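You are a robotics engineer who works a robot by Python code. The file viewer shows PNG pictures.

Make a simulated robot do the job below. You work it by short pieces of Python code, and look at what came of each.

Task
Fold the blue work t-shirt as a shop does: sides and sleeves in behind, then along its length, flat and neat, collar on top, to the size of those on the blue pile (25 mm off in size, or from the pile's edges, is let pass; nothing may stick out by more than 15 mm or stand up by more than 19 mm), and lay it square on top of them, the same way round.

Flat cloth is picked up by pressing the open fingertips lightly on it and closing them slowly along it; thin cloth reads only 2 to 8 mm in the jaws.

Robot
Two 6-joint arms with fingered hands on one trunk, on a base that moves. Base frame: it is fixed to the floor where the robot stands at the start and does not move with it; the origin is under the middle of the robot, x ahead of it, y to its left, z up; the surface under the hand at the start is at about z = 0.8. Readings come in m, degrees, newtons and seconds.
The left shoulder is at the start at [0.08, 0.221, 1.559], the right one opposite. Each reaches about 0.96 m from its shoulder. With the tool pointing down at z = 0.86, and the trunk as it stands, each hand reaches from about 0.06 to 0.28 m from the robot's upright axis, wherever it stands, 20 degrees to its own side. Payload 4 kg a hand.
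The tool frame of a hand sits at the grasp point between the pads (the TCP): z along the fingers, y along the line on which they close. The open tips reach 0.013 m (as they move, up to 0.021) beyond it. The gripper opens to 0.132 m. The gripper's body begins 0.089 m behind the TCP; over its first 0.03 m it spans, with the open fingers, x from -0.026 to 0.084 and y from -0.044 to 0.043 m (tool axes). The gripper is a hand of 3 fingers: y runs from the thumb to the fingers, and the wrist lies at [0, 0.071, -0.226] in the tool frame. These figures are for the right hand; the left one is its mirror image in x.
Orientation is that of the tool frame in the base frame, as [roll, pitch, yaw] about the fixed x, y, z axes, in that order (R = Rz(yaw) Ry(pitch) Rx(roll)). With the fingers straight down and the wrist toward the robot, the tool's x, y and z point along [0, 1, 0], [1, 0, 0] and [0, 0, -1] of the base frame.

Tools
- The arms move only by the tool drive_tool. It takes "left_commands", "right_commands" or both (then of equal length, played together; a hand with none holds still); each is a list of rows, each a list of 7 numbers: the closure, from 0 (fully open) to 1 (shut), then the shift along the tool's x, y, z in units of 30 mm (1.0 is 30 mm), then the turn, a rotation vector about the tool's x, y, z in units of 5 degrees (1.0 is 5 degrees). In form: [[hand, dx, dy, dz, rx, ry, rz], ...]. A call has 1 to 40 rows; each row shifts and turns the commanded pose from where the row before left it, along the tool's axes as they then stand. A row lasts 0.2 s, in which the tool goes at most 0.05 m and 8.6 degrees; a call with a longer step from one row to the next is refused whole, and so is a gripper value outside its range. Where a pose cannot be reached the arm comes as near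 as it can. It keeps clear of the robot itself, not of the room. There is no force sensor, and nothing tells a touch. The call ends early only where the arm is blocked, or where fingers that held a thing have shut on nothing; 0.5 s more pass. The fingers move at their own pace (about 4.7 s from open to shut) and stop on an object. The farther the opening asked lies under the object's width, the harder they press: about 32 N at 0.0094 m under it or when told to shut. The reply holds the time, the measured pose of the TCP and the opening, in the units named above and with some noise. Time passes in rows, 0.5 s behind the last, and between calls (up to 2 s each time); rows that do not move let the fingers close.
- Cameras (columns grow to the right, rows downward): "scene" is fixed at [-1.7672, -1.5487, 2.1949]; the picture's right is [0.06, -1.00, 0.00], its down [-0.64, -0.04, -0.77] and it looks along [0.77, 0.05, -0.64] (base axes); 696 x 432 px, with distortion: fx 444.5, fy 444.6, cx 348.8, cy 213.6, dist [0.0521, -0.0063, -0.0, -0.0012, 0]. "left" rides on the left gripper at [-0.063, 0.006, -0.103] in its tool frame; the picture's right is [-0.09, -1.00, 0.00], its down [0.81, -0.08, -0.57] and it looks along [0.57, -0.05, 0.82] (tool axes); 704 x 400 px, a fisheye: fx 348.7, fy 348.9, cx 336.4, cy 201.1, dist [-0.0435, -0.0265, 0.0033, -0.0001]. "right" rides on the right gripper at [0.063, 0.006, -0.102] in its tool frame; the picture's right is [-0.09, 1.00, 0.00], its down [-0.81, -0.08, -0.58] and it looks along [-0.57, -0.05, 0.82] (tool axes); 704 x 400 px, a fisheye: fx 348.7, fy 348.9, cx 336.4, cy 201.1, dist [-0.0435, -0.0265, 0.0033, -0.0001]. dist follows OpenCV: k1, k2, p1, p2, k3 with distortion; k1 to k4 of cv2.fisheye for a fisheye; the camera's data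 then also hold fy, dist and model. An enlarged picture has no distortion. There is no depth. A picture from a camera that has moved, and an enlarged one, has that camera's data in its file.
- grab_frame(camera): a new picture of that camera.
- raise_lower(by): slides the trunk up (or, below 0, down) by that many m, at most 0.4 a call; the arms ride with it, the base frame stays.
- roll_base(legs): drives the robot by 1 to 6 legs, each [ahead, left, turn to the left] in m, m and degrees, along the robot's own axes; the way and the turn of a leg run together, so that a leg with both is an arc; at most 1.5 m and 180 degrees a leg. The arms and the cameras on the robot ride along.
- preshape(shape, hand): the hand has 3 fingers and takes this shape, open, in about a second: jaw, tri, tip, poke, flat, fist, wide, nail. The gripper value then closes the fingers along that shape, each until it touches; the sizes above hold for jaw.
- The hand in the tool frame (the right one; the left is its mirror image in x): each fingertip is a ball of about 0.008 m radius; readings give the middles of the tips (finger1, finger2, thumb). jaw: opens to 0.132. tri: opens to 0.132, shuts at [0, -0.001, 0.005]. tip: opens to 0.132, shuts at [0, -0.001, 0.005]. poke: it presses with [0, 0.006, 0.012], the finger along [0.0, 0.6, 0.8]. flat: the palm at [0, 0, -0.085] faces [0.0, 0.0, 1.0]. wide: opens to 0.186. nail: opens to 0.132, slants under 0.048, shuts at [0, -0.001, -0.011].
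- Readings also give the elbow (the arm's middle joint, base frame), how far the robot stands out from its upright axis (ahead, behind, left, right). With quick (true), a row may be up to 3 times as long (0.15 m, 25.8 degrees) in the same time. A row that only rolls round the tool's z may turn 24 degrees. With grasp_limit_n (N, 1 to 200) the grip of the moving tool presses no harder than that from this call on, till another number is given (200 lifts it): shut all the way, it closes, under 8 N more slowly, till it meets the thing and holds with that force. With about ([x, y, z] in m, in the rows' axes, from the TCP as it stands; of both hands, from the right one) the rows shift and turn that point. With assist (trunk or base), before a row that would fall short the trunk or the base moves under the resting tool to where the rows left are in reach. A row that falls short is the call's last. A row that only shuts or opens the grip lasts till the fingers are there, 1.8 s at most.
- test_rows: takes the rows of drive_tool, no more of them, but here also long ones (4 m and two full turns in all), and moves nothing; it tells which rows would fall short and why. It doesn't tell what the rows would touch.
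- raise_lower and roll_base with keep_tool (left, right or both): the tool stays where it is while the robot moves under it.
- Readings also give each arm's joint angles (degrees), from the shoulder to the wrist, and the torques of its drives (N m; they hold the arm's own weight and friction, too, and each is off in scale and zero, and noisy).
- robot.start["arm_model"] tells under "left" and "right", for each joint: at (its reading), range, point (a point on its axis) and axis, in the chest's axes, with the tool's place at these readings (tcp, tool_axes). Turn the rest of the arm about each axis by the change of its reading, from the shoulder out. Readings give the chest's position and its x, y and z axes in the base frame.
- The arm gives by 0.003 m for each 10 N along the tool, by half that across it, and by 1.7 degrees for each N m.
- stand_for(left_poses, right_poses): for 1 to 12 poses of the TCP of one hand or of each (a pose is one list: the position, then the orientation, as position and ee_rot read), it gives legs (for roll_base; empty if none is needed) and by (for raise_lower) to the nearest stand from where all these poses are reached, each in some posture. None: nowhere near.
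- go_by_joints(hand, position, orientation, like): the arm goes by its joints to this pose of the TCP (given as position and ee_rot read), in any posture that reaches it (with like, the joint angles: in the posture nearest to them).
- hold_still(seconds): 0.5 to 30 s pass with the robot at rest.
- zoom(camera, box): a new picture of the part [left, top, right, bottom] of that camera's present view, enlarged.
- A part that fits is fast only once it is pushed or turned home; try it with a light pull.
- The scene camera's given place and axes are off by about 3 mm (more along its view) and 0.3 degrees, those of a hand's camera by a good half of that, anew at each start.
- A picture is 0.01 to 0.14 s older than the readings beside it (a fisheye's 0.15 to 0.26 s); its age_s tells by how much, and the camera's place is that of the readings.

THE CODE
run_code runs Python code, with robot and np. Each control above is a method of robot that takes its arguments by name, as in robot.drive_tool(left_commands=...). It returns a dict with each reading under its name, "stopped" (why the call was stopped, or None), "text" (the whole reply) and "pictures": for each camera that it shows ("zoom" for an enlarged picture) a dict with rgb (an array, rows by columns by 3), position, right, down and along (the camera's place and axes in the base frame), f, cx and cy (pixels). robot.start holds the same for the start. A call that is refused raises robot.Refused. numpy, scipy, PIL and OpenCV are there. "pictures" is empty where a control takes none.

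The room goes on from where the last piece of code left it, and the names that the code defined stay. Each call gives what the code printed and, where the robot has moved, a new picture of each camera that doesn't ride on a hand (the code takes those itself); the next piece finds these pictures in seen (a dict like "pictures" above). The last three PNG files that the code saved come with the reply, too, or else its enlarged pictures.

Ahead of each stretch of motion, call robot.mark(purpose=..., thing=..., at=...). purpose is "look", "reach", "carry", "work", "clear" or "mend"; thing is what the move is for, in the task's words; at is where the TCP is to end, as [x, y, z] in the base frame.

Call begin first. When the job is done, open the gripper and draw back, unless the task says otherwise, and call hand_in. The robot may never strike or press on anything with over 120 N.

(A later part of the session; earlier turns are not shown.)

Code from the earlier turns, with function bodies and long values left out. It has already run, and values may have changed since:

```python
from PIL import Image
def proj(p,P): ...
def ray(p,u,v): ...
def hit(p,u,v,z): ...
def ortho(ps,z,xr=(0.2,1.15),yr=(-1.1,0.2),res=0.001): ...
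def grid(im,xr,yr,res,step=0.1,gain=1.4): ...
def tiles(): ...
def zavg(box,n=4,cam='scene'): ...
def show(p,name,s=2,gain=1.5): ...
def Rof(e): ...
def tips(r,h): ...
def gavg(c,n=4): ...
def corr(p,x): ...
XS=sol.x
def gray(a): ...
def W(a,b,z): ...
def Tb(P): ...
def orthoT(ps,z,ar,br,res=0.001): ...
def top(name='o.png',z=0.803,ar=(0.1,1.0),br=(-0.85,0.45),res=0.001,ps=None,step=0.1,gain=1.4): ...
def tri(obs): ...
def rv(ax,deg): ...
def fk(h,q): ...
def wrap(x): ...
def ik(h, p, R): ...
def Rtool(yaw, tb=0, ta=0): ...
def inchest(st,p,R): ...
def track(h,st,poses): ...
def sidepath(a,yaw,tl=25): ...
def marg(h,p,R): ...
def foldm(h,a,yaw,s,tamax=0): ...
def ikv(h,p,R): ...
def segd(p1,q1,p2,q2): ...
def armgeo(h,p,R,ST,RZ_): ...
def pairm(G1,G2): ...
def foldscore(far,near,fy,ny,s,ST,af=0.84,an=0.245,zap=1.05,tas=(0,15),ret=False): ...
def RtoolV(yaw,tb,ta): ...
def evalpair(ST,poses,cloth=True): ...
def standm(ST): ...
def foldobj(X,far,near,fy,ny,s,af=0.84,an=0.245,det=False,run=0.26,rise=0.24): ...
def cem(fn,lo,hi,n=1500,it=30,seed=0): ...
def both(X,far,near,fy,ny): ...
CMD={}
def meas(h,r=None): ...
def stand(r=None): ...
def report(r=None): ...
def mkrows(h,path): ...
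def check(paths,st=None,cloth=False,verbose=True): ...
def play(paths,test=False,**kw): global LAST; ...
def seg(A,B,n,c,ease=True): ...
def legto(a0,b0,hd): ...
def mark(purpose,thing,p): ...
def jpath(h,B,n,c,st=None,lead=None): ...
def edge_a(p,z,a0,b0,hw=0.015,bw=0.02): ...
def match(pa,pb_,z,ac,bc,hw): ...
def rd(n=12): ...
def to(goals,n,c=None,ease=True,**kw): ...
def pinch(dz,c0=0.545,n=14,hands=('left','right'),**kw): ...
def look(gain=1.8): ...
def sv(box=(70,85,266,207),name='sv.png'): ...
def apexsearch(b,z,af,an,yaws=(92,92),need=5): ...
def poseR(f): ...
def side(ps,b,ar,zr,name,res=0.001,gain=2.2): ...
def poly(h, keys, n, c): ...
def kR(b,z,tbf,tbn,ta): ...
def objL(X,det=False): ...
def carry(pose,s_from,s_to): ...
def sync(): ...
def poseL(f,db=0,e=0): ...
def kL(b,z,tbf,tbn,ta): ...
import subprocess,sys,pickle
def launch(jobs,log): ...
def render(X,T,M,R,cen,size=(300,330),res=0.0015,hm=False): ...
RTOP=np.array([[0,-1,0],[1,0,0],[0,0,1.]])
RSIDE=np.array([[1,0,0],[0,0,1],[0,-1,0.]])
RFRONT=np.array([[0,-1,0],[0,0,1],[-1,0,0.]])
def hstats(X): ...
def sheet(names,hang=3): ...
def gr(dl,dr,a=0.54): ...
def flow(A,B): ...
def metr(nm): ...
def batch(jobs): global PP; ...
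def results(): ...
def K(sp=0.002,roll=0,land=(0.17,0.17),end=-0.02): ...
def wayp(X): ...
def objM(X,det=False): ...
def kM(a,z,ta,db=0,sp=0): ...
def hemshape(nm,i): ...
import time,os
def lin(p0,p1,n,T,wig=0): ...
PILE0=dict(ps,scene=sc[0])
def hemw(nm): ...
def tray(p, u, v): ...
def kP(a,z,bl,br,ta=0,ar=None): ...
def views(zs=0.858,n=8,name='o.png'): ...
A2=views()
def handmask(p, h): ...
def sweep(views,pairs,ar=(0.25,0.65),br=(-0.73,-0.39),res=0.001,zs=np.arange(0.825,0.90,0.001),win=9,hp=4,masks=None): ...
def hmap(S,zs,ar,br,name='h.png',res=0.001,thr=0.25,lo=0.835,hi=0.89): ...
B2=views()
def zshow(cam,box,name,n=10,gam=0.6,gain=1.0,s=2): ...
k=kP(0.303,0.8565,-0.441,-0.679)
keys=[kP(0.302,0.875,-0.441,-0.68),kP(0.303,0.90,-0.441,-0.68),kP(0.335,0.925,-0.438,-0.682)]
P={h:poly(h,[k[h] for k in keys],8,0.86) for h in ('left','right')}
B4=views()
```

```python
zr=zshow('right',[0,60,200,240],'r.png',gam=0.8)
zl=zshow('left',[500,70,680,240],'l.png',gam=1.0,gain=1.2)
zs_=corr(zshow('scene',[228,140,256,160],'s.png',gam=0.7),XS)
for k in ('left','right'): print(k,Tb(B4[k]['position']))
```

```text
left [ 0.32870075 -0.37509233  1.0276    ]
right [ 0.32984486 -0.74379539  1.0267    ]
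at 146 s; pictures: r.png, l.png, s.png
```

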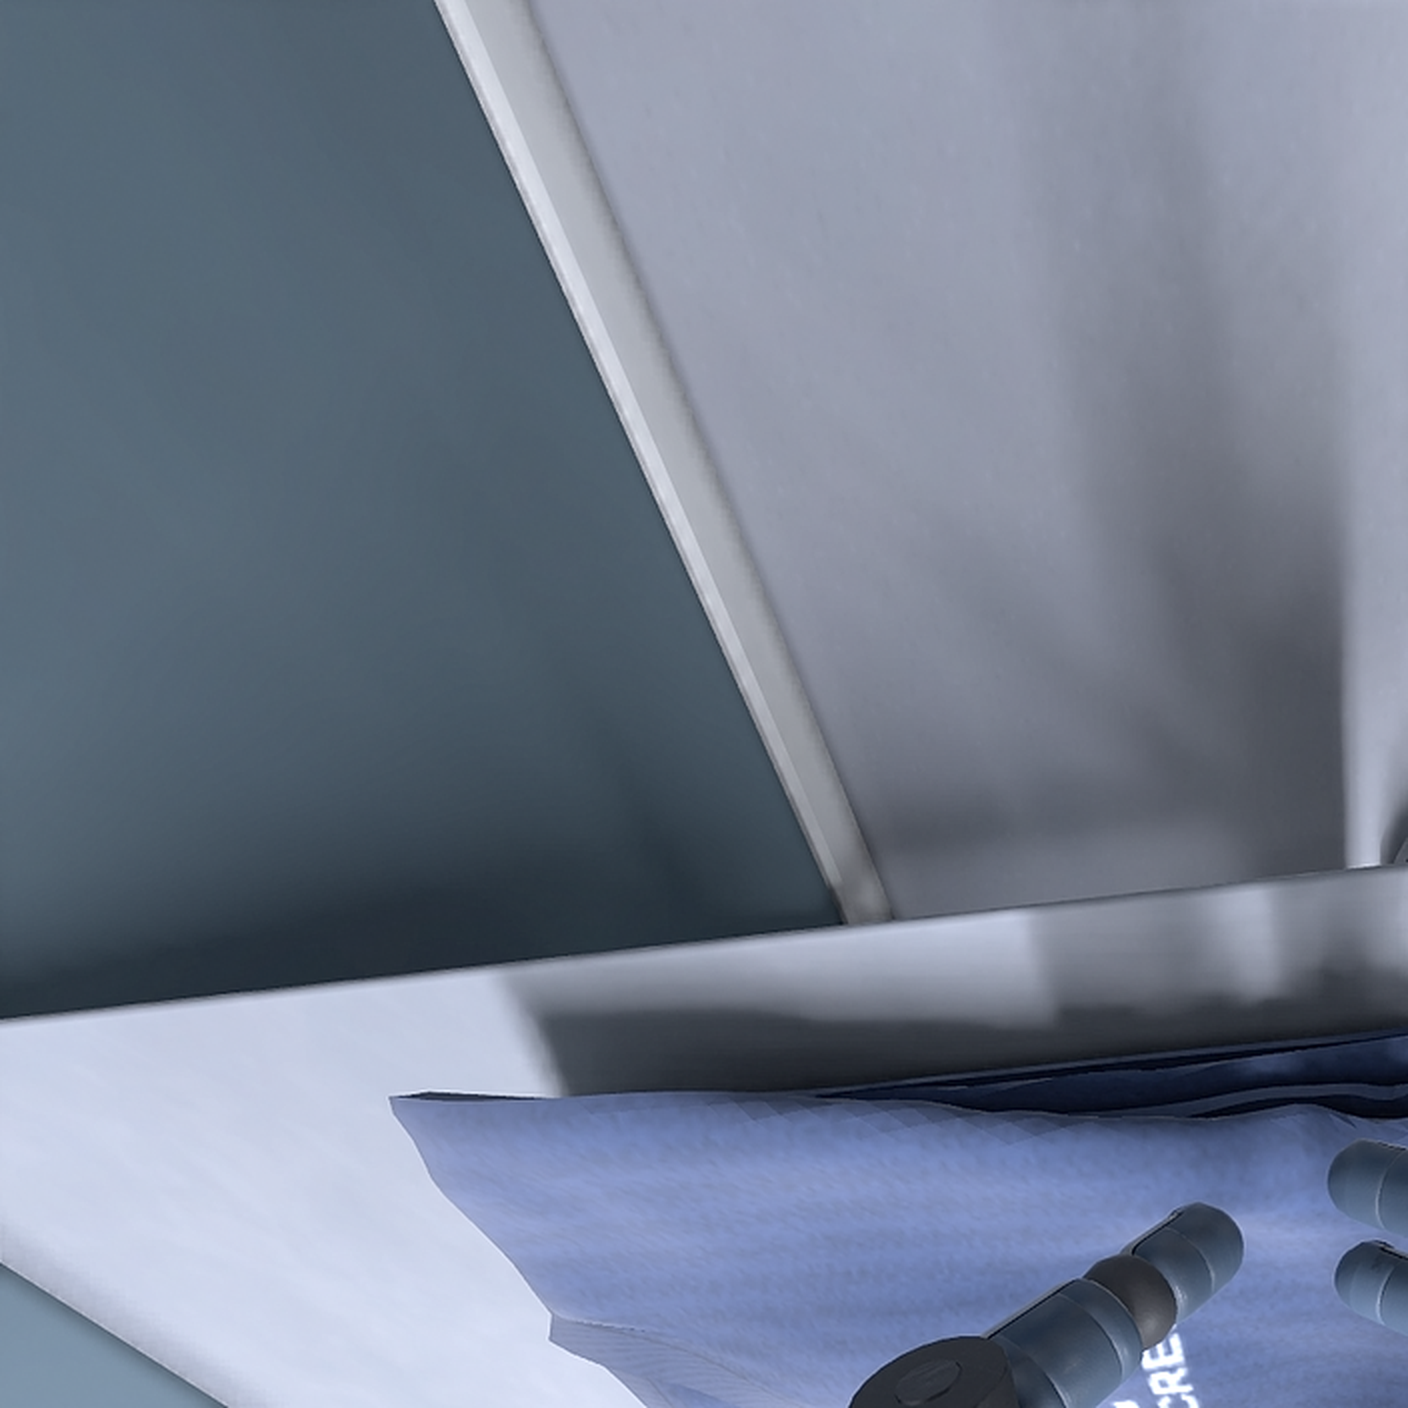

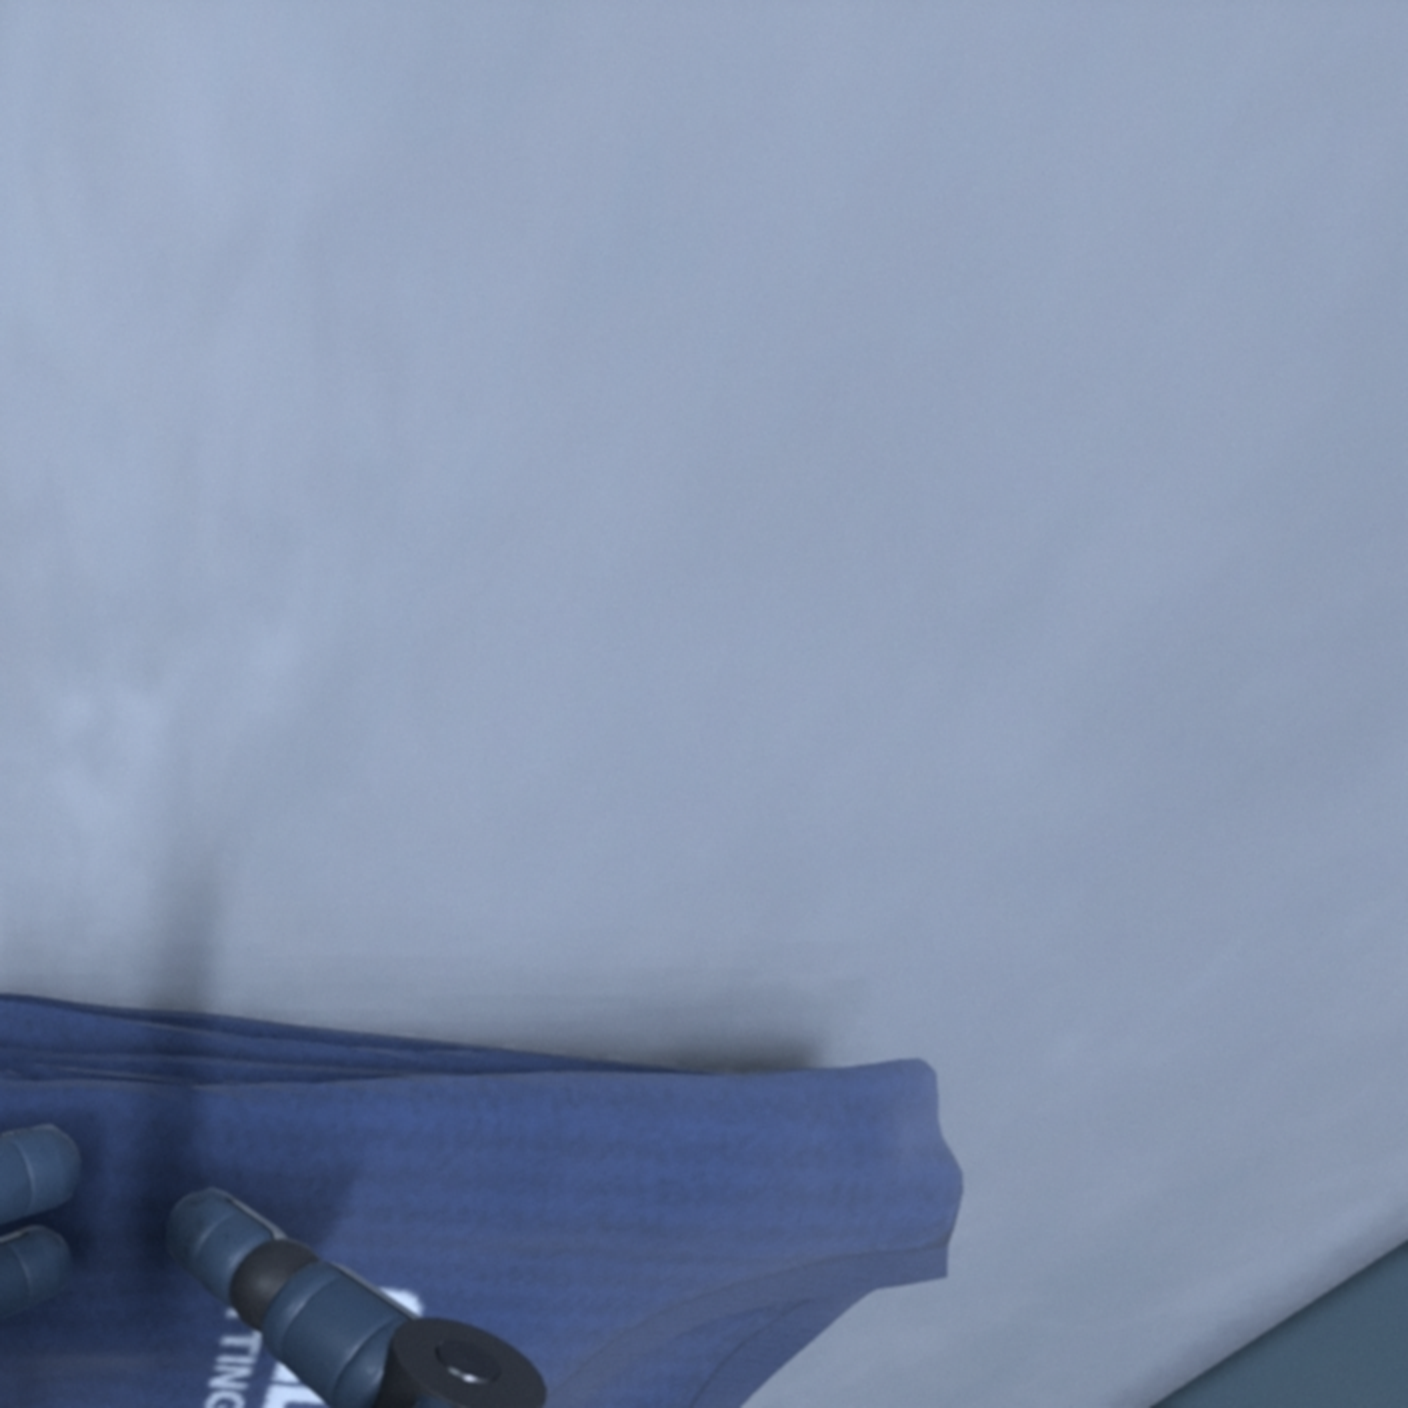

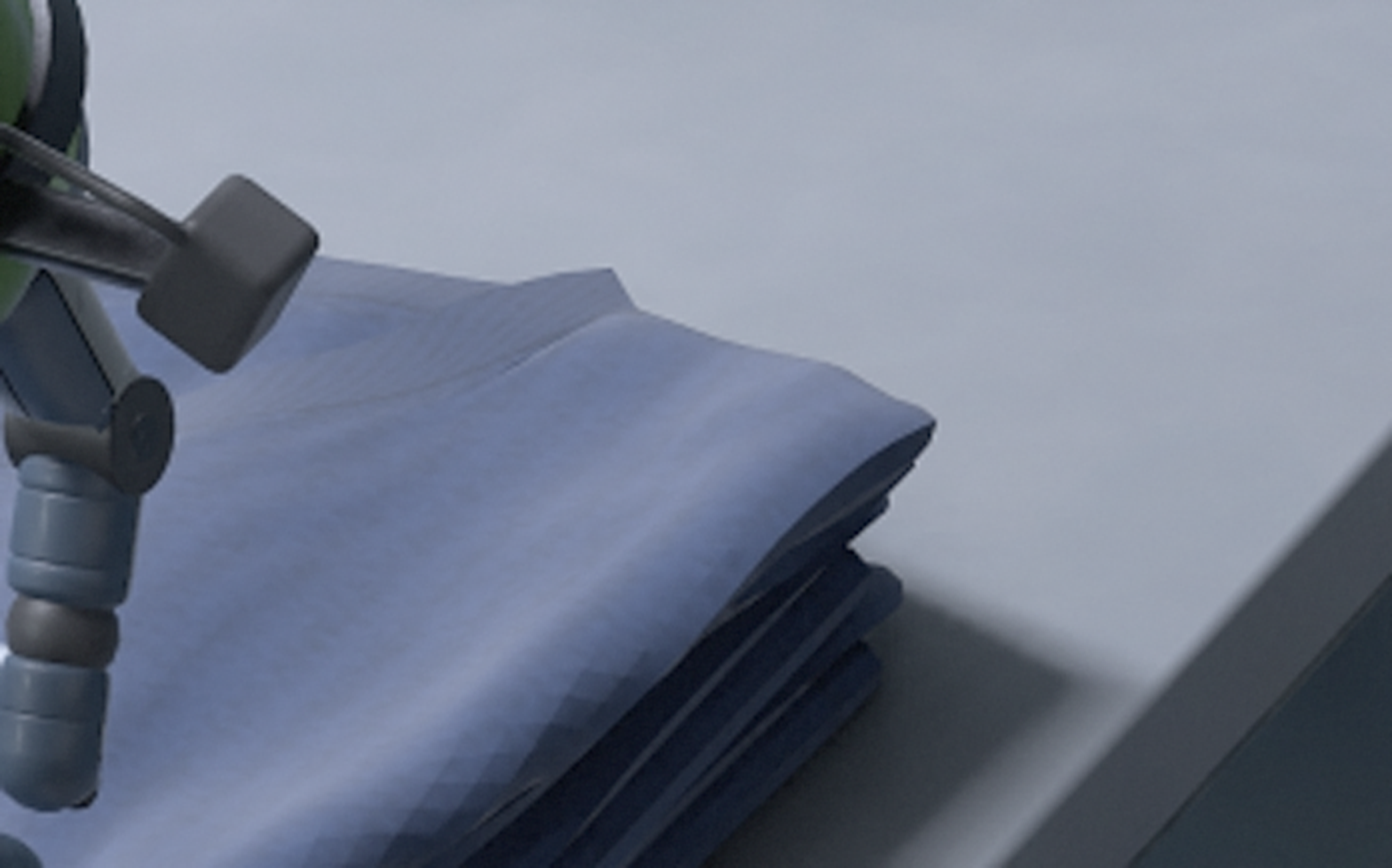

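```python
def T3(*obs):
    X,e=tri(list(obs)); return Tb(X).round(4),np.round(e,4)
print('R top',T3((zr,390/2,1098/2),(zs_,935/2,422/2)))
print('R low',T3((zr,430/2,1091/2),(zs_,915/2,463/2)))
print('R peak',T3((zr,550/2,1342/2),(zs_,610/2,268/2),(B4['left'],1003/1.75,533/1.75)))
print('L corner',T3((zl,925/2,1060/2),(B2['left'],1052/1.75,189/1.75),(A2['left'],755/1.75,104/1.75)))
print('L peak',T3((zl,947/2,1277/2),(B4['right'],190/1.75,(1278-700)/1.75)))
for z in (0.84,0.85): print(z,Tb(hit(zl,920/2,1058/2,z)).round(4),Tb(hit(zl,800/2,1068/2,z)).round(4),Tb(hit(zl,500/2,1074/2,z)).round(4))
for nm,uv,z in [('hem?',(888,500),0.842),('pile top',(848,545),0.832),('pile hem',(900,580),0.822),('pile low',(875,655),0.813)]: print(nm,Tb(hit(zs_,uv[0]/2,uv[1]/2,z)).round(4))
ims=[grid(orthoT([PILE0[h]],0.828,(0.2,0.68),(-0.76,-0.36),0.00065),(0.2,0.68),(-0.76,-0.36),0.00065,0.02,1.8) for h in PILE0]
Image.fromarray(np.hstack([np.array(i) for i in ims])).save('o.png')
```

```text
R top (array([ 0.58  , -0.7144,  0.8608]), array([0.0006, 0.0006]))
R low (array([ 0.5715, -0.7146,  0.8576]), array([0.0009, 0.0009]))
R peak (array([ 0.6246, -0.621 ,  0.8479]), array([0.0022, 0.0008, 0.0029]))
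L corner (array([ 0.5827, -0.4038,  0.8346]), array([0.0014, 0.0006, 0.0008]))
L peak (array([ 0.624 , -0.466 ,  0.8577]), array([0.0009, 0.0009]))
0.84 [ 0.5735 -0.4012  0.84  ] [ 0.5394 -0.4074  0.84  ] [ 0.4487 -0.4177  0.84  ]
0.85 [ 0.5605 -0.3998  0.85  ] [ 0.5282 -0.4057  0.85  ] [ 0.4423 -0.4155  0.85  ]
hem? [ 0.5791 -0.7024  0.842 ]
pile top [ 0.5771 -0.6938  0.832 ]
pile hem [ 0.5834 -0.6993  0.822 ]
pile low [ 0.5718 -0.6991  0.813 ]
at 146 s; pictures: o.png
```

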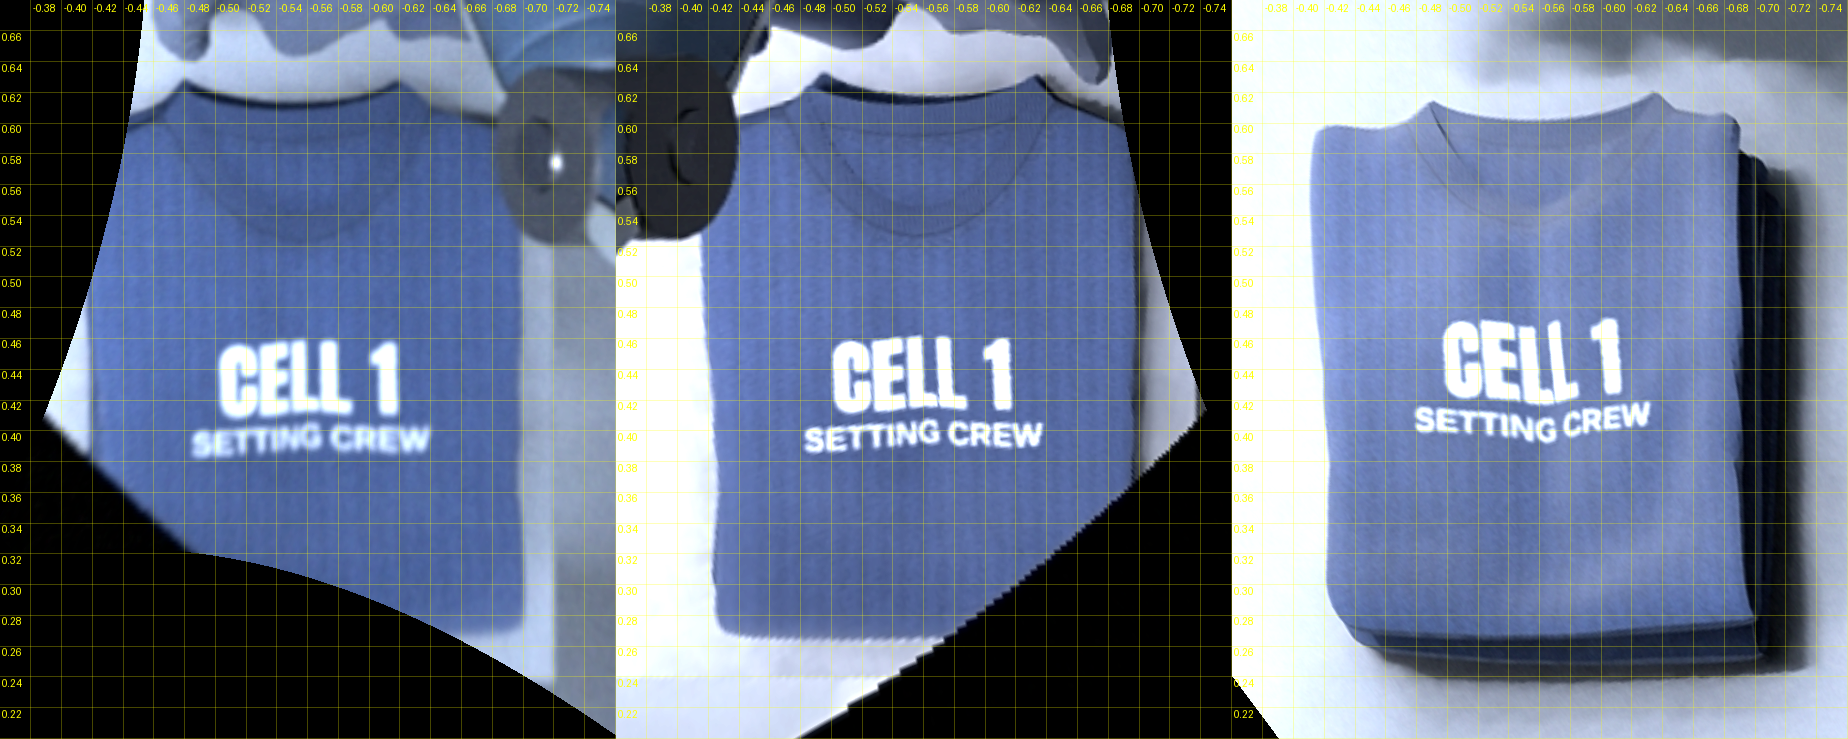

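```python
src=r'''
import numpy as np, pickle, sys, time
from mycloth import Cloth, Rx, Ry
class C2(Cloth):
    balls=None
    def step(s,drag=1.5):
        X0=s.X.copy(); pins=s.pins
        Cloth.step(s,drag)
        if s.balls is not None:
            # capsules: (p0,p1,radius,velocity); position-level push-out with Coulomb friction
            X,V,dt=s.X,s.V,s.dt
            for p0,p1,r,vb in s.balls:
                m=np.where(np.abs(X-(p0+p1)/2).max(1)<np.linalg.norm(p1-p0)/2+r+0.004)[0]
                if not len(m): continue
                e=p1-p0; t=np.clip((X[m]-p0)@e/(e@e+1e-12),0,1); d=X[m]-(p0+t[:,None]*e); L=np.linalg.norm(d,axis=1)+1e-9
                pen=r+s.t/2-L; k=pen>0
                if not k.any(): continue
                m=m[k]; n=d[k]/L[k,None]; J=np.minimum(pen[k]*0.06/dt,0.5)
                vr=V[m]-vb; vt=vr-(vr*n).sum(1,keepdims=True)*n; vl=np.linalg.norm(vt,axis=1)+1e-9
                dV=J[:,None]*n-vt*np.minimum(1,s.mu_f*J/vl)[:,None]; V[m]+=dV; X[m]+=dt*dV
def ease(t): return 0.5*t+0.5*t*t*(3-2*t)
def hand(p,R,op):
    y=op/2+0.008; out=[]
    for x,sg in ((0.012,1),(-0.012,1),(0,-1)):
        out.append((p+R@np.array([x,sg*y,0.0045]),p+R@np.array([x,sg*(y+0.018),-0.012])))
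    return out
def Rz(t): return np.array([[np.cos(t),-np.sin(t),0],[np.sin(t),np.cos(t),0],[0,0,1]])
def Rt(yaw,tb,ta):
    yaw,tb,ta=np.radians([yaw,tb,ta]); y=np.array([np.cos(yaw),np.sin(yaw),0]); z=np.array([0,0,-1.])
    return Ry(-ta)@Rx(tb)@np.stack([np.cross(y,z),y,z],1)
def hands(C,start,keys,snaps=None):
    # start/keys: per hand [a,b,z,yaw,tb,ta,opening]
    cur=np.array(start,float); last=[None]
    for T,nxt in keys:
        nxt=np.array(nxt,float)
        def f(t):
            k=cur+(nxt-cur)*ease(t); cs=[c for q in k for c in hand(q[:3],Rt(*q[3:6]),q[6])]
            C.balls=[(c[0],c[1],0.009,(c[0]-l[0])/(2*C.dt)) for c,l in zip(cs,last[0] or cs)]; last[0]=cs
        C.run(T,f,drag=3); cur=nxt
        if snaps is not None: snaps.append(C.X.copy())
    C.balls=None
def pinmove(C,G,keys,snaps=None):
    X0=[C.X[g].copy() for g in G]; cur=np.zeros((len(G),5))
    for T,nxt in keys:
        nxt=np.array([list(q)+[0]*(5-len(q)) for q in nxt],float)
        def f(t):
            k=cur+(nxt-cur)*ease(t)
            C.pins=[(g,((x-x.mean(0))@(Ry(np.radians(q[4]))@Rx(np.radians(q[3]))).T+x.mean(0)+q[:3]).astype(np.float32)) for g,x,q in zip(G,X0,k)]
        C.run(T,f,drag=2); cur=nxt
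        if snaps is not None: snaps.append(C.X.copy())
    C.pins=[]
def near(C,u,x,r): return np.where(np.hypot(C.M[:,0]-u,C.M[:,1]-x)<r)[0]
def load(nm,c=None):
    D=pickle.load(open(nm+'.pkl','rb')); c=c or D['c']; C=C2(c=c[0],kf=c[1],mu_t=c[2],mu_c=c[3]); C.mu_f=1.2; C.X=D['snaps'][-1].copy(); C.k0=D.get('k0'); C.cc=c; return C
def save(C,nm,snaps): pickle.dump(dict(T=C.T,M=C.M,snaps=snaps+[C.X.copy()],k0=C.k0,c=C.cc),open(nm+'.pkl','wb'))
if __name__=='__main__':
    for code in pickle.load(open(sys.argv[1],'rb')):
        t0=time.time(); exec(code); print(round(time.time()-t0),flush=True)
'''
open('mc2.py','w').write(src)
def batch2(codes):
    global PP; PP=[]
    for i in (0,1):
        pickle.dump(codes[i::2],open('j%d.pk'%i,'wb'))
        PP.append(subprocess.Popen([sys.executable,'mc2.py','j%d.pk'%i],stdout=open('l%d.txt'%(i+1),'w'),stderr=subprocess.STDOUT,env=dict(os.environ,OMP_NUM_THREADS='1',OPENBLAS_NUM_THREADS='1')))
def wait2():
    for p in PP: p.wait()
    print(open('l1.txt').read()[-600:].replace('\n',' '),'|',open('l2.txt').read()[-600:].replace('\n',' '))
def met2(nm,k=-1):
    D=pickle.load(open(nm+'.pkl','rb')); X=D['snaps'][k]; M=D['M']; up=M[:,0]>0.54; far=X[:,0]>X[:,0].min()+0.18
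    return '%-9s top L%4.0f R%4.0f w%4.0f | hem L%4.0f R%4.0f | all w%4.0f len%4.0f | h %s'%(nm,X[up&far,1].max()*1e3,X[up&far,1].min()*1e3,np.ptp(X[up&far,1])*1e3,X[~up&far,1].max()*1e3,X[~up&far,1].min()*1e3,np.ptp(X[:,1])*1e3,np.ptp(X[:,0])*1e3,hstats(X)[0].round(0))
def sheet2(names,mid=-2):
    rows=[]
    for nm in names:
        D=pickle.load(open(nm+'.pkl','rb')); T,M,Sn=D['T'],D['M'],D['snaps']; Xf=Sn[-1]; Xh=Sn[mid]; up=M[T].mean(1)[:,0]>0.54; fl=np.abs(M[T].mean(1)[:,1])>0.14; cf=Xf.mean(0)
        rows.append(np.hstack([render(Xh,T,M,RFRONT,Xh.mean(0)),render(Xh,T,M,RSIDE,Xh.mean(0)),render(Xf,T[fl&up],M,RTOP,cf),render(Xf,T,M,RTOP,cf),render(Xf,T,M,RTOP,cf,hm=True)]))
    Image.fromarray(np.vstack(rows)).save('sim.png')
prep=r'''
C=load(%r,%r); C.run(0.3,drag=8); sn=[C.X.copy()]
a0=C.X[:,0].min(); nr=C.X[:,0]<a0+0.06; bl,br=C.X[nr,1].max(),C.X[nr,1].min()
q=lambda z,da=0:[[a0+0.03+da,bl-0.015,z,180,0,0,0.018],[a0+0.03+da,br+0.015,z,180,0,0,0.018]]
hands(C,q(0.07),[(0.4,q(0.027)),(0.15,q(0.027)),(0.3,q(0.07))],sn)
G=[near(C,0.845,0.132,0.012),near(C,0.84,-0.16,0.012)]; c0=C.X[near(C,0.85,0,0.012)].mean(0)
d=[[c0[0]-0.005-C.X[G[0],0].mean(),c0[1]+0.131-C.X[G[0],1].mean(),0.022-C.X[G[0],2].mean()],[c0[0]-0.01-C.X[G[1],0].mean(),c0[1]-0.159-C.X[G[1],1].mean(),0.022-C.X[G[1],2].mean()]]
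pinmove(C,G,[(0.7,d),(0.2,d)],sn); C.run(0.5,drag=6); save(C,%r,sn)
'''
ST={'sA':('n0dr',(0.01,60,0.5,0.6)),'sB':('n1dr',(0.008,100,0.5,0.6)),'sC':('n0ld',(0.012,60,0.4,0.4)),'sD':('n2ld',(0.01,30,0.5,0.6))}
batch2([prep%(v[0],v[1],k) for k,v in ST.items()]); wait2()
for k in ST: print(met2(k,0)); print(met2(k))
sheet2(list(ST),mid=1)
```

```text
16 16  | 16 17 
sA        top L 131 R-169 w 301 | hem L 124 R-153 | all w 301 len 362 | h [17. 23. 27. 30.]
sA        top L 131 R-172 w 303 | hem L 124 R-153 | all w 303 len 362 | h [16. 22. 25. 28.]
sB        top L 117 R-164 w 281 | hem L 134 R-166 | all w 301 len 365 | h [16. 24. 28. 28.]
sB        top L 123 R-169 w 293 | hem L 134 R-166 | all w 304 len 365 | h [15. 22. 27. 28.]
sC        top L 138 R-159 w 297 | hem L 132 R-158 | all w 297 len 364 | h [15. 24. 28. 29.]
sC        top L 133 R-163 w 297 | hem L 132 R-157 | all w 297 len 363 | h [15. 24. 28. 28.]
sD        top L 142 R-151 w 292 | hem L 137 R-164 | all w 305 len 352 | h [14. 23. 28. 30.]
sD        top L 141 R-158 w 300 | hem L 137 R-164 | all w 305 len 352 | h [14. 22. 27. 28.]
at 146 s; pictures: sim.png
```

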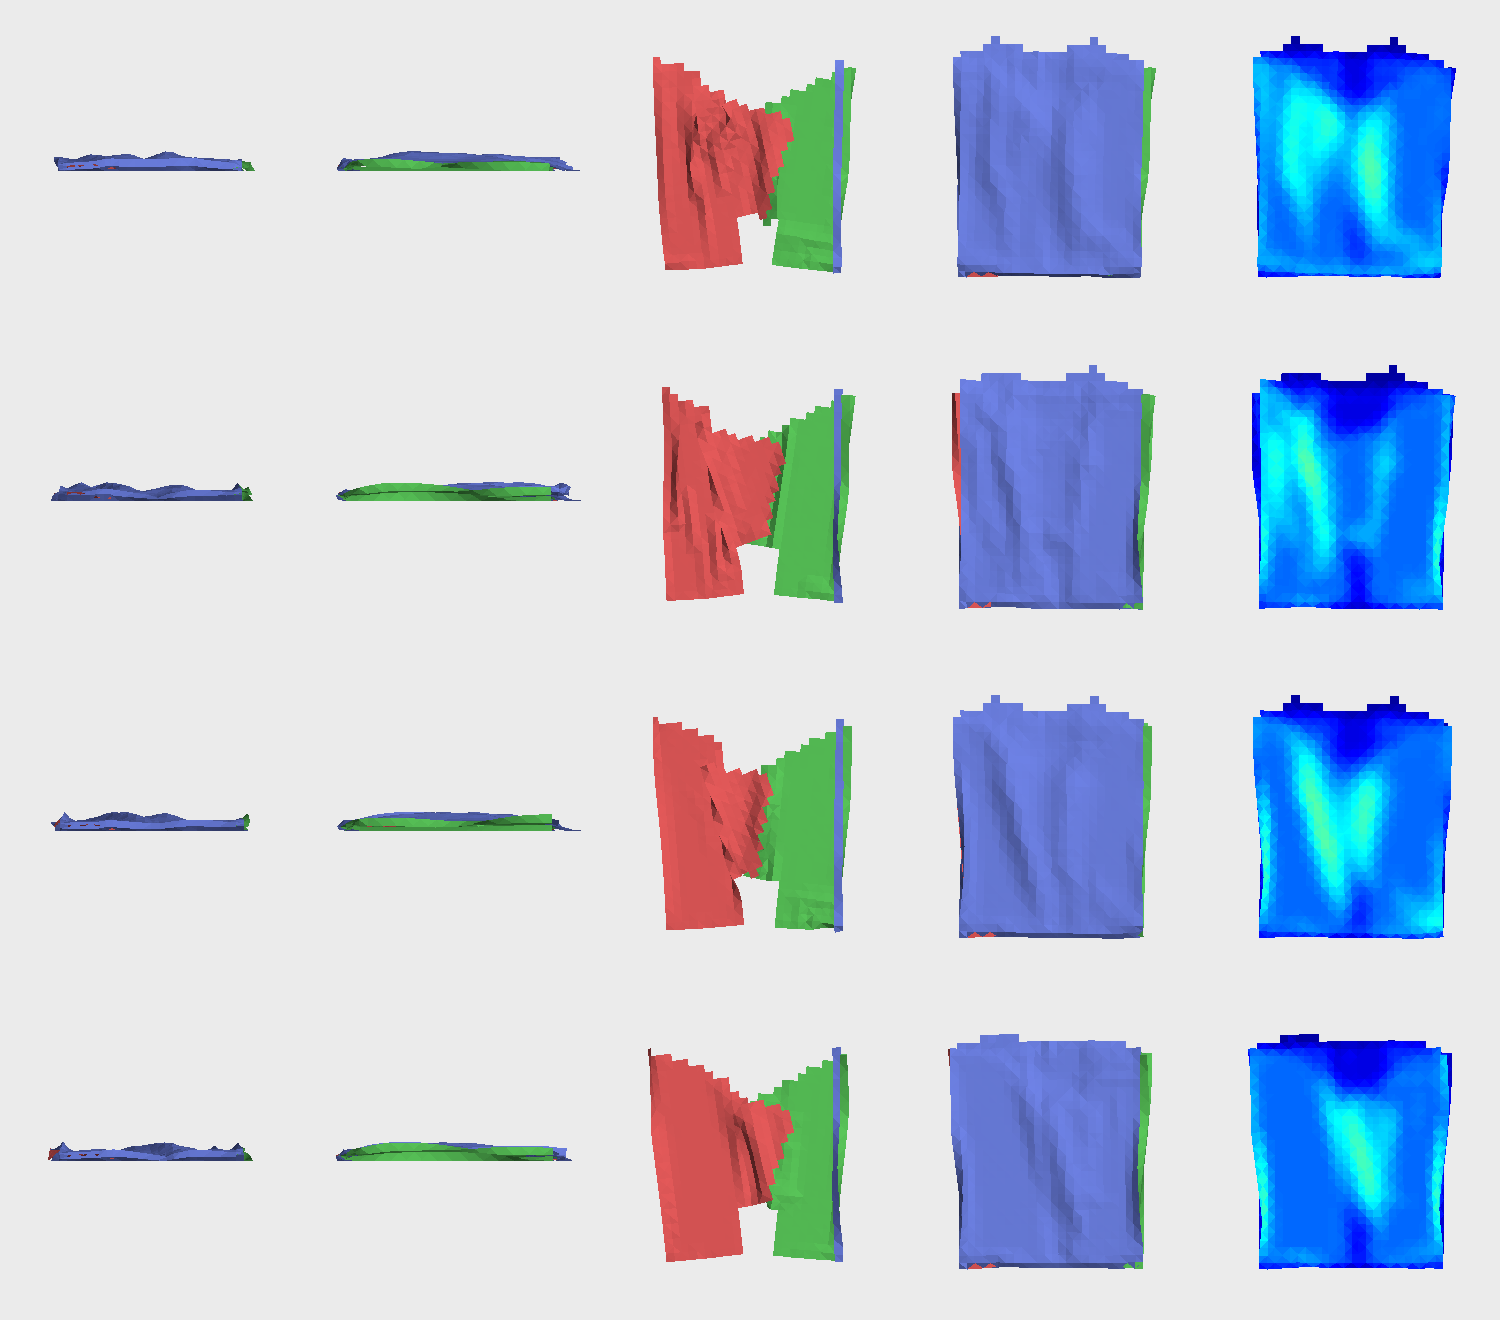

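```python
ST={'sA':('n0dr',(0.015,40,0.5,0.6)),'sC':('n0ld',(0.013,60,0.5,0.5)),'sD':('n2ld',(0.018,25,0.5,0.6))}
batch2([prep%(v[0],v[1],k) for k,v in ST.items()]); wait2()
for k in ST: print(met2(k))
head='''
C=load(%r); sn=[C.X.copy()]; up=C.M[:,0]>0.54; a0=C.X[:,0].min(); fr=up&(C.X[:,0]>a0+0.24); bl,br=C.X[fr,1].max(),C.X[fr,1].min()
'''
tail='''
C.run(0.5,drag=6); save(C,%r,sn)
'''
STR={
'L1':"G=[near(C,0.875,0.07,0.014),near(C,0.875,-0.07,0.014)]; q=lambda a,z:[[a,0,z]]*2; pinmove(C,G,[(0.6,q(-0.05,0.08)),(0.2,q(-0.05,0.08)),(0.7,q(0.003,0.006))],sn)",
'L2':"G=[near(C,0.875,0.07,0.014),near(C,0.875,-0.07,0.014)]; q=lambda a,z:[[a,0,z]]*2; pinmove(C,G,[(0.9,q(-0.11,0.16)),(0.2,q(-0.11,0.16)),(1.0,q(0.003,0.006))],sn)",
'L3':"G=[near(C,0.875,0.07,0.014),near(C,0.875,-0.07,0.014)]; q=lambda a,z:[[a,0,z]]*2; pinmove(C,G,[(0.8,q(-0.08,0.18)),(0.6,q(-0.25,0.29)),(0.8,q(-0.08,0.18)),(0.8,q(0.003,0.006))],sn)",
'S1':"q=lambda d,z:[[a0+0.28,bl+0.021-d,z,180,0,0,0.02],[a0+0.28,br-0.021+d,z,180,0,0,0.02]]; hands(C,q(0,0.022),[(0.6,q(0.022,0.022)),(0.1,q(0.022,0.022)),(0.3,q(0,0.03))],sn)",
'S2':"q=lambda d,z:[[a0+0.28,bl-0.035-d,z,180,0,0,0.02],[a0+0.28,br+0.035+d,z,180,0,0,0.02]]; hands(C,q(0,0.06),[(0.3,q(0,0.028)),(0.5,q(0.015,0.028)),(0.3,q(0.015,0.06))],sn)",
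}
names=[k+s for k in ST for s in STR]
batch2([head%k+STR[s]+tail%(k+s) for k in ST for s in STR]); time.sleep(60)
```

```text
15 16  | 16 
sA        top L 131 R-173 w 303 | hem L 124 R-153 | all w 303 len 362 | h [17. 24. 28. 31.]
sC        top L 134 R-163 w 297 | hem L 132 R-157 | all w 297 len 363 | h [15. 24. 28. 28.]
sD        top L 144 R-159 w 302 | hem L 137 R-164 | all w 307 len 363 | h [14. 23. 27. 29.]
at 146 s; pictures: none, as the robot has not moved
```

```python
wait2()
for k in ST:
    print(met2(k))
    for s in STR: print(met2(k+s))
sheet2(['sAL1','sAL2','sAL3','sAS1','sAS2'],mid=2)
```

```text
10 16 11 14 11 11 17 12  | 14 11 12 18 13 14 11 
sA        top L 131 R-173 w 303 | hem L 124 R-153 | all w 303 len 362 | h [17. 24. 28. 31.]
sAL1      top L 133 R-173 w 306 | hem L 124 R-153 | all w 306 len 363 | h [16. 22. 28. 31.]
sAL2      top L 140 R-172 w 313 | hem L 124 R-153 | all w 313 len 362 | h [14. 20. 27. 31.]
sAL3      top L 138 R-194 w 332 | hem L 124 R-153 | all w 332 len 362 | h [14. 20. 22. 24.]
sAS1      top L 129 R-172 w 302 | hem L 124 R-153 | all w 302 len 363 | h [16. 24. 28. 30.]
sAS2      top L 126 R-175 w 302 | hem L 124 R-153 | all w 302 len 364 | h [16. 24. 28. 31.]
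sC        top L 134 R-163 w 297 | hem L 132 R-157 | all w 297 len 363 | h [15. 24. 28. 28.]
sCL1      top L 133 R-164 w 297 | hem L 132 R-157 | all w 297 len 364 | h [15. 24. 28. 28.]
sCL2      top L 135 R-165 w 300 | hem L 132 R-157 | all w 300 len 363 | h [15. 23. 28. 29.]
sCL3      top L 125 R-170 w 294 | hem L 131 R-157 | all w 301 len 363 | h [16. 27. 29. 31.]
sCS1      top L 132 R-165 w 296 | hem L 132 R-157 | all w 297 len 365 | h [15. 24. 27. 28.]
sCS2      top L 131 R-165 w 297 | hem L 132 R-157 | all w 297 len 364 | h [14. 24. 28. 28.]
sD        top L 144 R-159 w 302 | hem L 137 R-164 | all w 307 len 363 | h [14. 23. 27. 29.]
sDL1      top L 143 R-159 w 301 | hem L 137 R-164 | all w 306 len 364 | h [14. 23. 27. 29.]
sDL2      top L 151 R-158 w 310 | hem L 137 R-164 | all w 315 len 364 | h [14. 22. 27. 29.]
sDL3      top L 139 R-159 w 298 | hem L 137 R-164 | all w 303 len 364 | h [15. 23. 27. 29.]
sDS1      top L 142 R-157 w 299 | hem L 137 R-164 | all w 306 len 364 | h [14. 23. 28. 29.]
sDS2      top L 143 R-159 w 302 | hem L 137 R-164 | all w 307 len 364 | h [14. 23. 27. 29.]
at 146 s; pictures: sim.png
```

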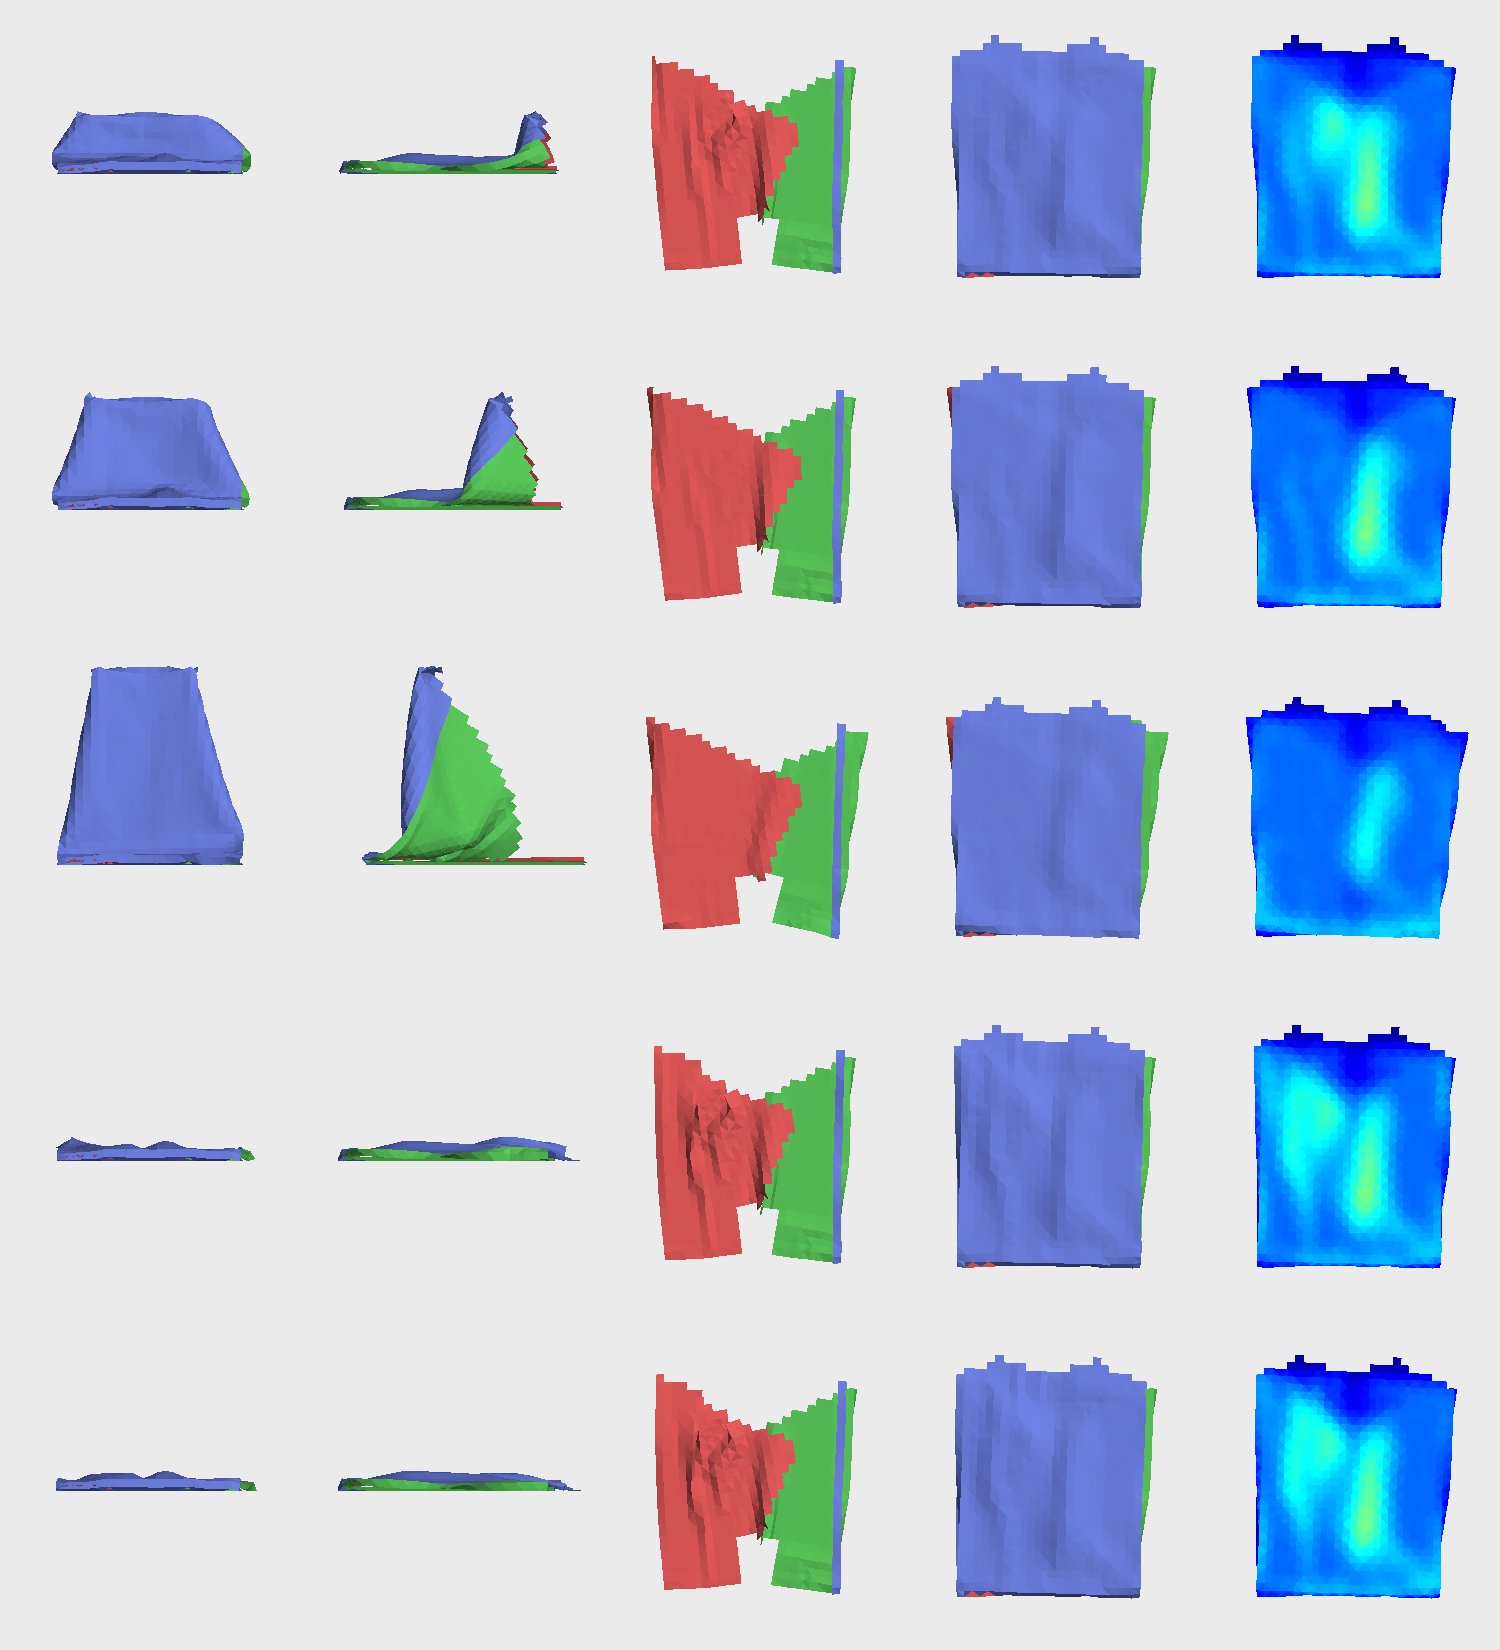

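```python
R1="G=[near(C,0.858,-0.135,0.012)]; pinmove(C,G,[(T,[q]) for T,q in %r],sn)"
B2_="G=[near(C,0.858,0.118,0.012),near(C,0.858,-0.135,0.012)]; pinmove(C,G,[(T,[[q[0],-q[1],q[2]],q]) for T,q in %r],sn)"
STR={
'R1':R1%[(0.8,[-0.06,0.08,0.13]),(0.2,[-0.06,0.08,0.13]),(0.9,[0.002,-0.003,0.006])],
'R2':R1%[(0.7,[-0.05,0.05,0.14]),(0.6,[-0.14,0.15,0.21]),(0.7,[-0.06,0.11,0.10]),(0.7,[0.002,-0.003,0.006])],
'R3':R1%[(0.7,[-0.05,0.02,0.16]),(0.6,[-0.2,0.10,0.27]),(0.9,[-0.07,0.13,0.11]),(0.7,[0.002,-0.003,0.006])],
'B1':B2_%[(0.7,[-0.05,0.01,0.15]),(0.6,[-0.14,0.06,0.22]),(0.7,[-0.05,0.06,0.10]),(0.6,[0.002,-0.002,0.006])],
'B2':B2_%[(0.7,[-0.05,0.0,0.16]),(0.7,[-0.25,0.04,0.29]),(0.9,[-0.07,0.06,0.14]),(0.7,[0.002,-0.002,0.006])],
'B3':B2_%[(0.7,[-0.05,0.0,0.16]),(0.7,[-0.25,0.0,0.29]),(0.9,[-0.08,0.0,0.17]),(0.7,[0.002,-0.002,0.006])],
}
batch2([head%k+STR[s]+tail%(k+s) for k in ST for s in STR]); time.sleep(100)
```

```text
at 146 s; pictures: none, as the robot has not moved
```

```python
wait2()
for k in ST:
    print(met2(k))
    for s in STR: print(met2(k+s))
sheet2(['sAR1','sAR2','sAR3','sAB1','sAB2'],mid=2)
```

```text
14 20 18 15 19 18 13 16 16  | 19 17 18 19 17 17 16 14 16 
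sA        top L 131 R-173 w 303 | hem L 124 R-153 | all w 303 len 362 | h [17. 24. 28. 31.]
sAR1      top L 130 R-173 w 303 | hem L 124 R-153 | all w 303 len 363 | h [17. 24. 28. 31.]
sAR2      top L 134 R-170 w 304 | hem L 124 R-153 | all w 304 len 363 | h [15. 20. 27. 31.]
sAR3      top L 125 R-158 w 283 | hem L 124 R-153 | all w 283 len 337 | h [17. 28. 40. 48.]
sAB1      top L 140 R-181 w 321 | hem L 124 R-153 | all w 321 len 361 | h [14. 19. 21. 24.]
sAB2      top L 131 R-159 w 290 | hem L 124 R-153 | all w 295 len 358 | h [18. 32. 36. 38.]
sAB3      top L 156 R-189 w 344 | hem L 124 R-153 | all w 371 len 360 | h [17. 23. 25. 25.]
sC        top L 134 R-163 w 297 | hem L 132 R-157 | all w 297 len 363 | h [15. 24. 28. 28.]
sCR1      top L 132 R-164 w 296 | hem L 132 R-157 | all w 296 len 364 | h [14. 24. 28. 28.]
sCR2      top L 127 R-160 w 288 | hem L 132 R-157 | all w 292 len 365 | h [15. 25. 30. 35.]
sCR3      top L 121 R-147 w 268 | hem L 131 R-157 | all w 289 len 332 | h [20. 37. 49. 56.]
sCB1      top L 141 R-179 w 320 | hem L 132 R-157 | all w 320 len 363 | h [14. 22. 27. 28.]
sCB2      top L 129 R-164 w 292 | hem L 131 R-157 | all w 320 len 343 | h [18. 25. 29. 32.]
sCB3      top L 161 R-189 w 349 | hem L 132 R-157 | all w 378 len 347 | h [15. 25. 27. 31.]
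sD        top L 144 R-159 w 302 | hem L 137 R-164 | all w 307 len 363 | h [14. 23. 27. 29.]
sDR1      top L 143 R-159 w 302 | hem L 137 R-164 | all w 307 len 365 | h [14. 23. 28. 29.]
sDR2      top L 146 R-162 w 307 | hem L 137 R-164 | all w 309 len 366 | h [14. 23. 27. 29.]
sDR3      top L 130 R-158 w 288 | hem L 137 R-164 | all w 301 len 361 | h [16. 32. 46. 51.]
sDB1      top L 151 R-168 w 320 | hem L 137 R-164 | all w 320 len 365 | h [14. 23. 27. 28.]
sDB2      top L 166 R-153 w 320 | hem L 137 R-164 | all w 330 len 366 | h [16. 24. 27. 30.]
sDB3      top L 169 R-179 w 348 | hem L 137 R-164 | all w 348 len 361 | h [19. 29. 37. 39.]
at 146 s; pictures: sim.png
```

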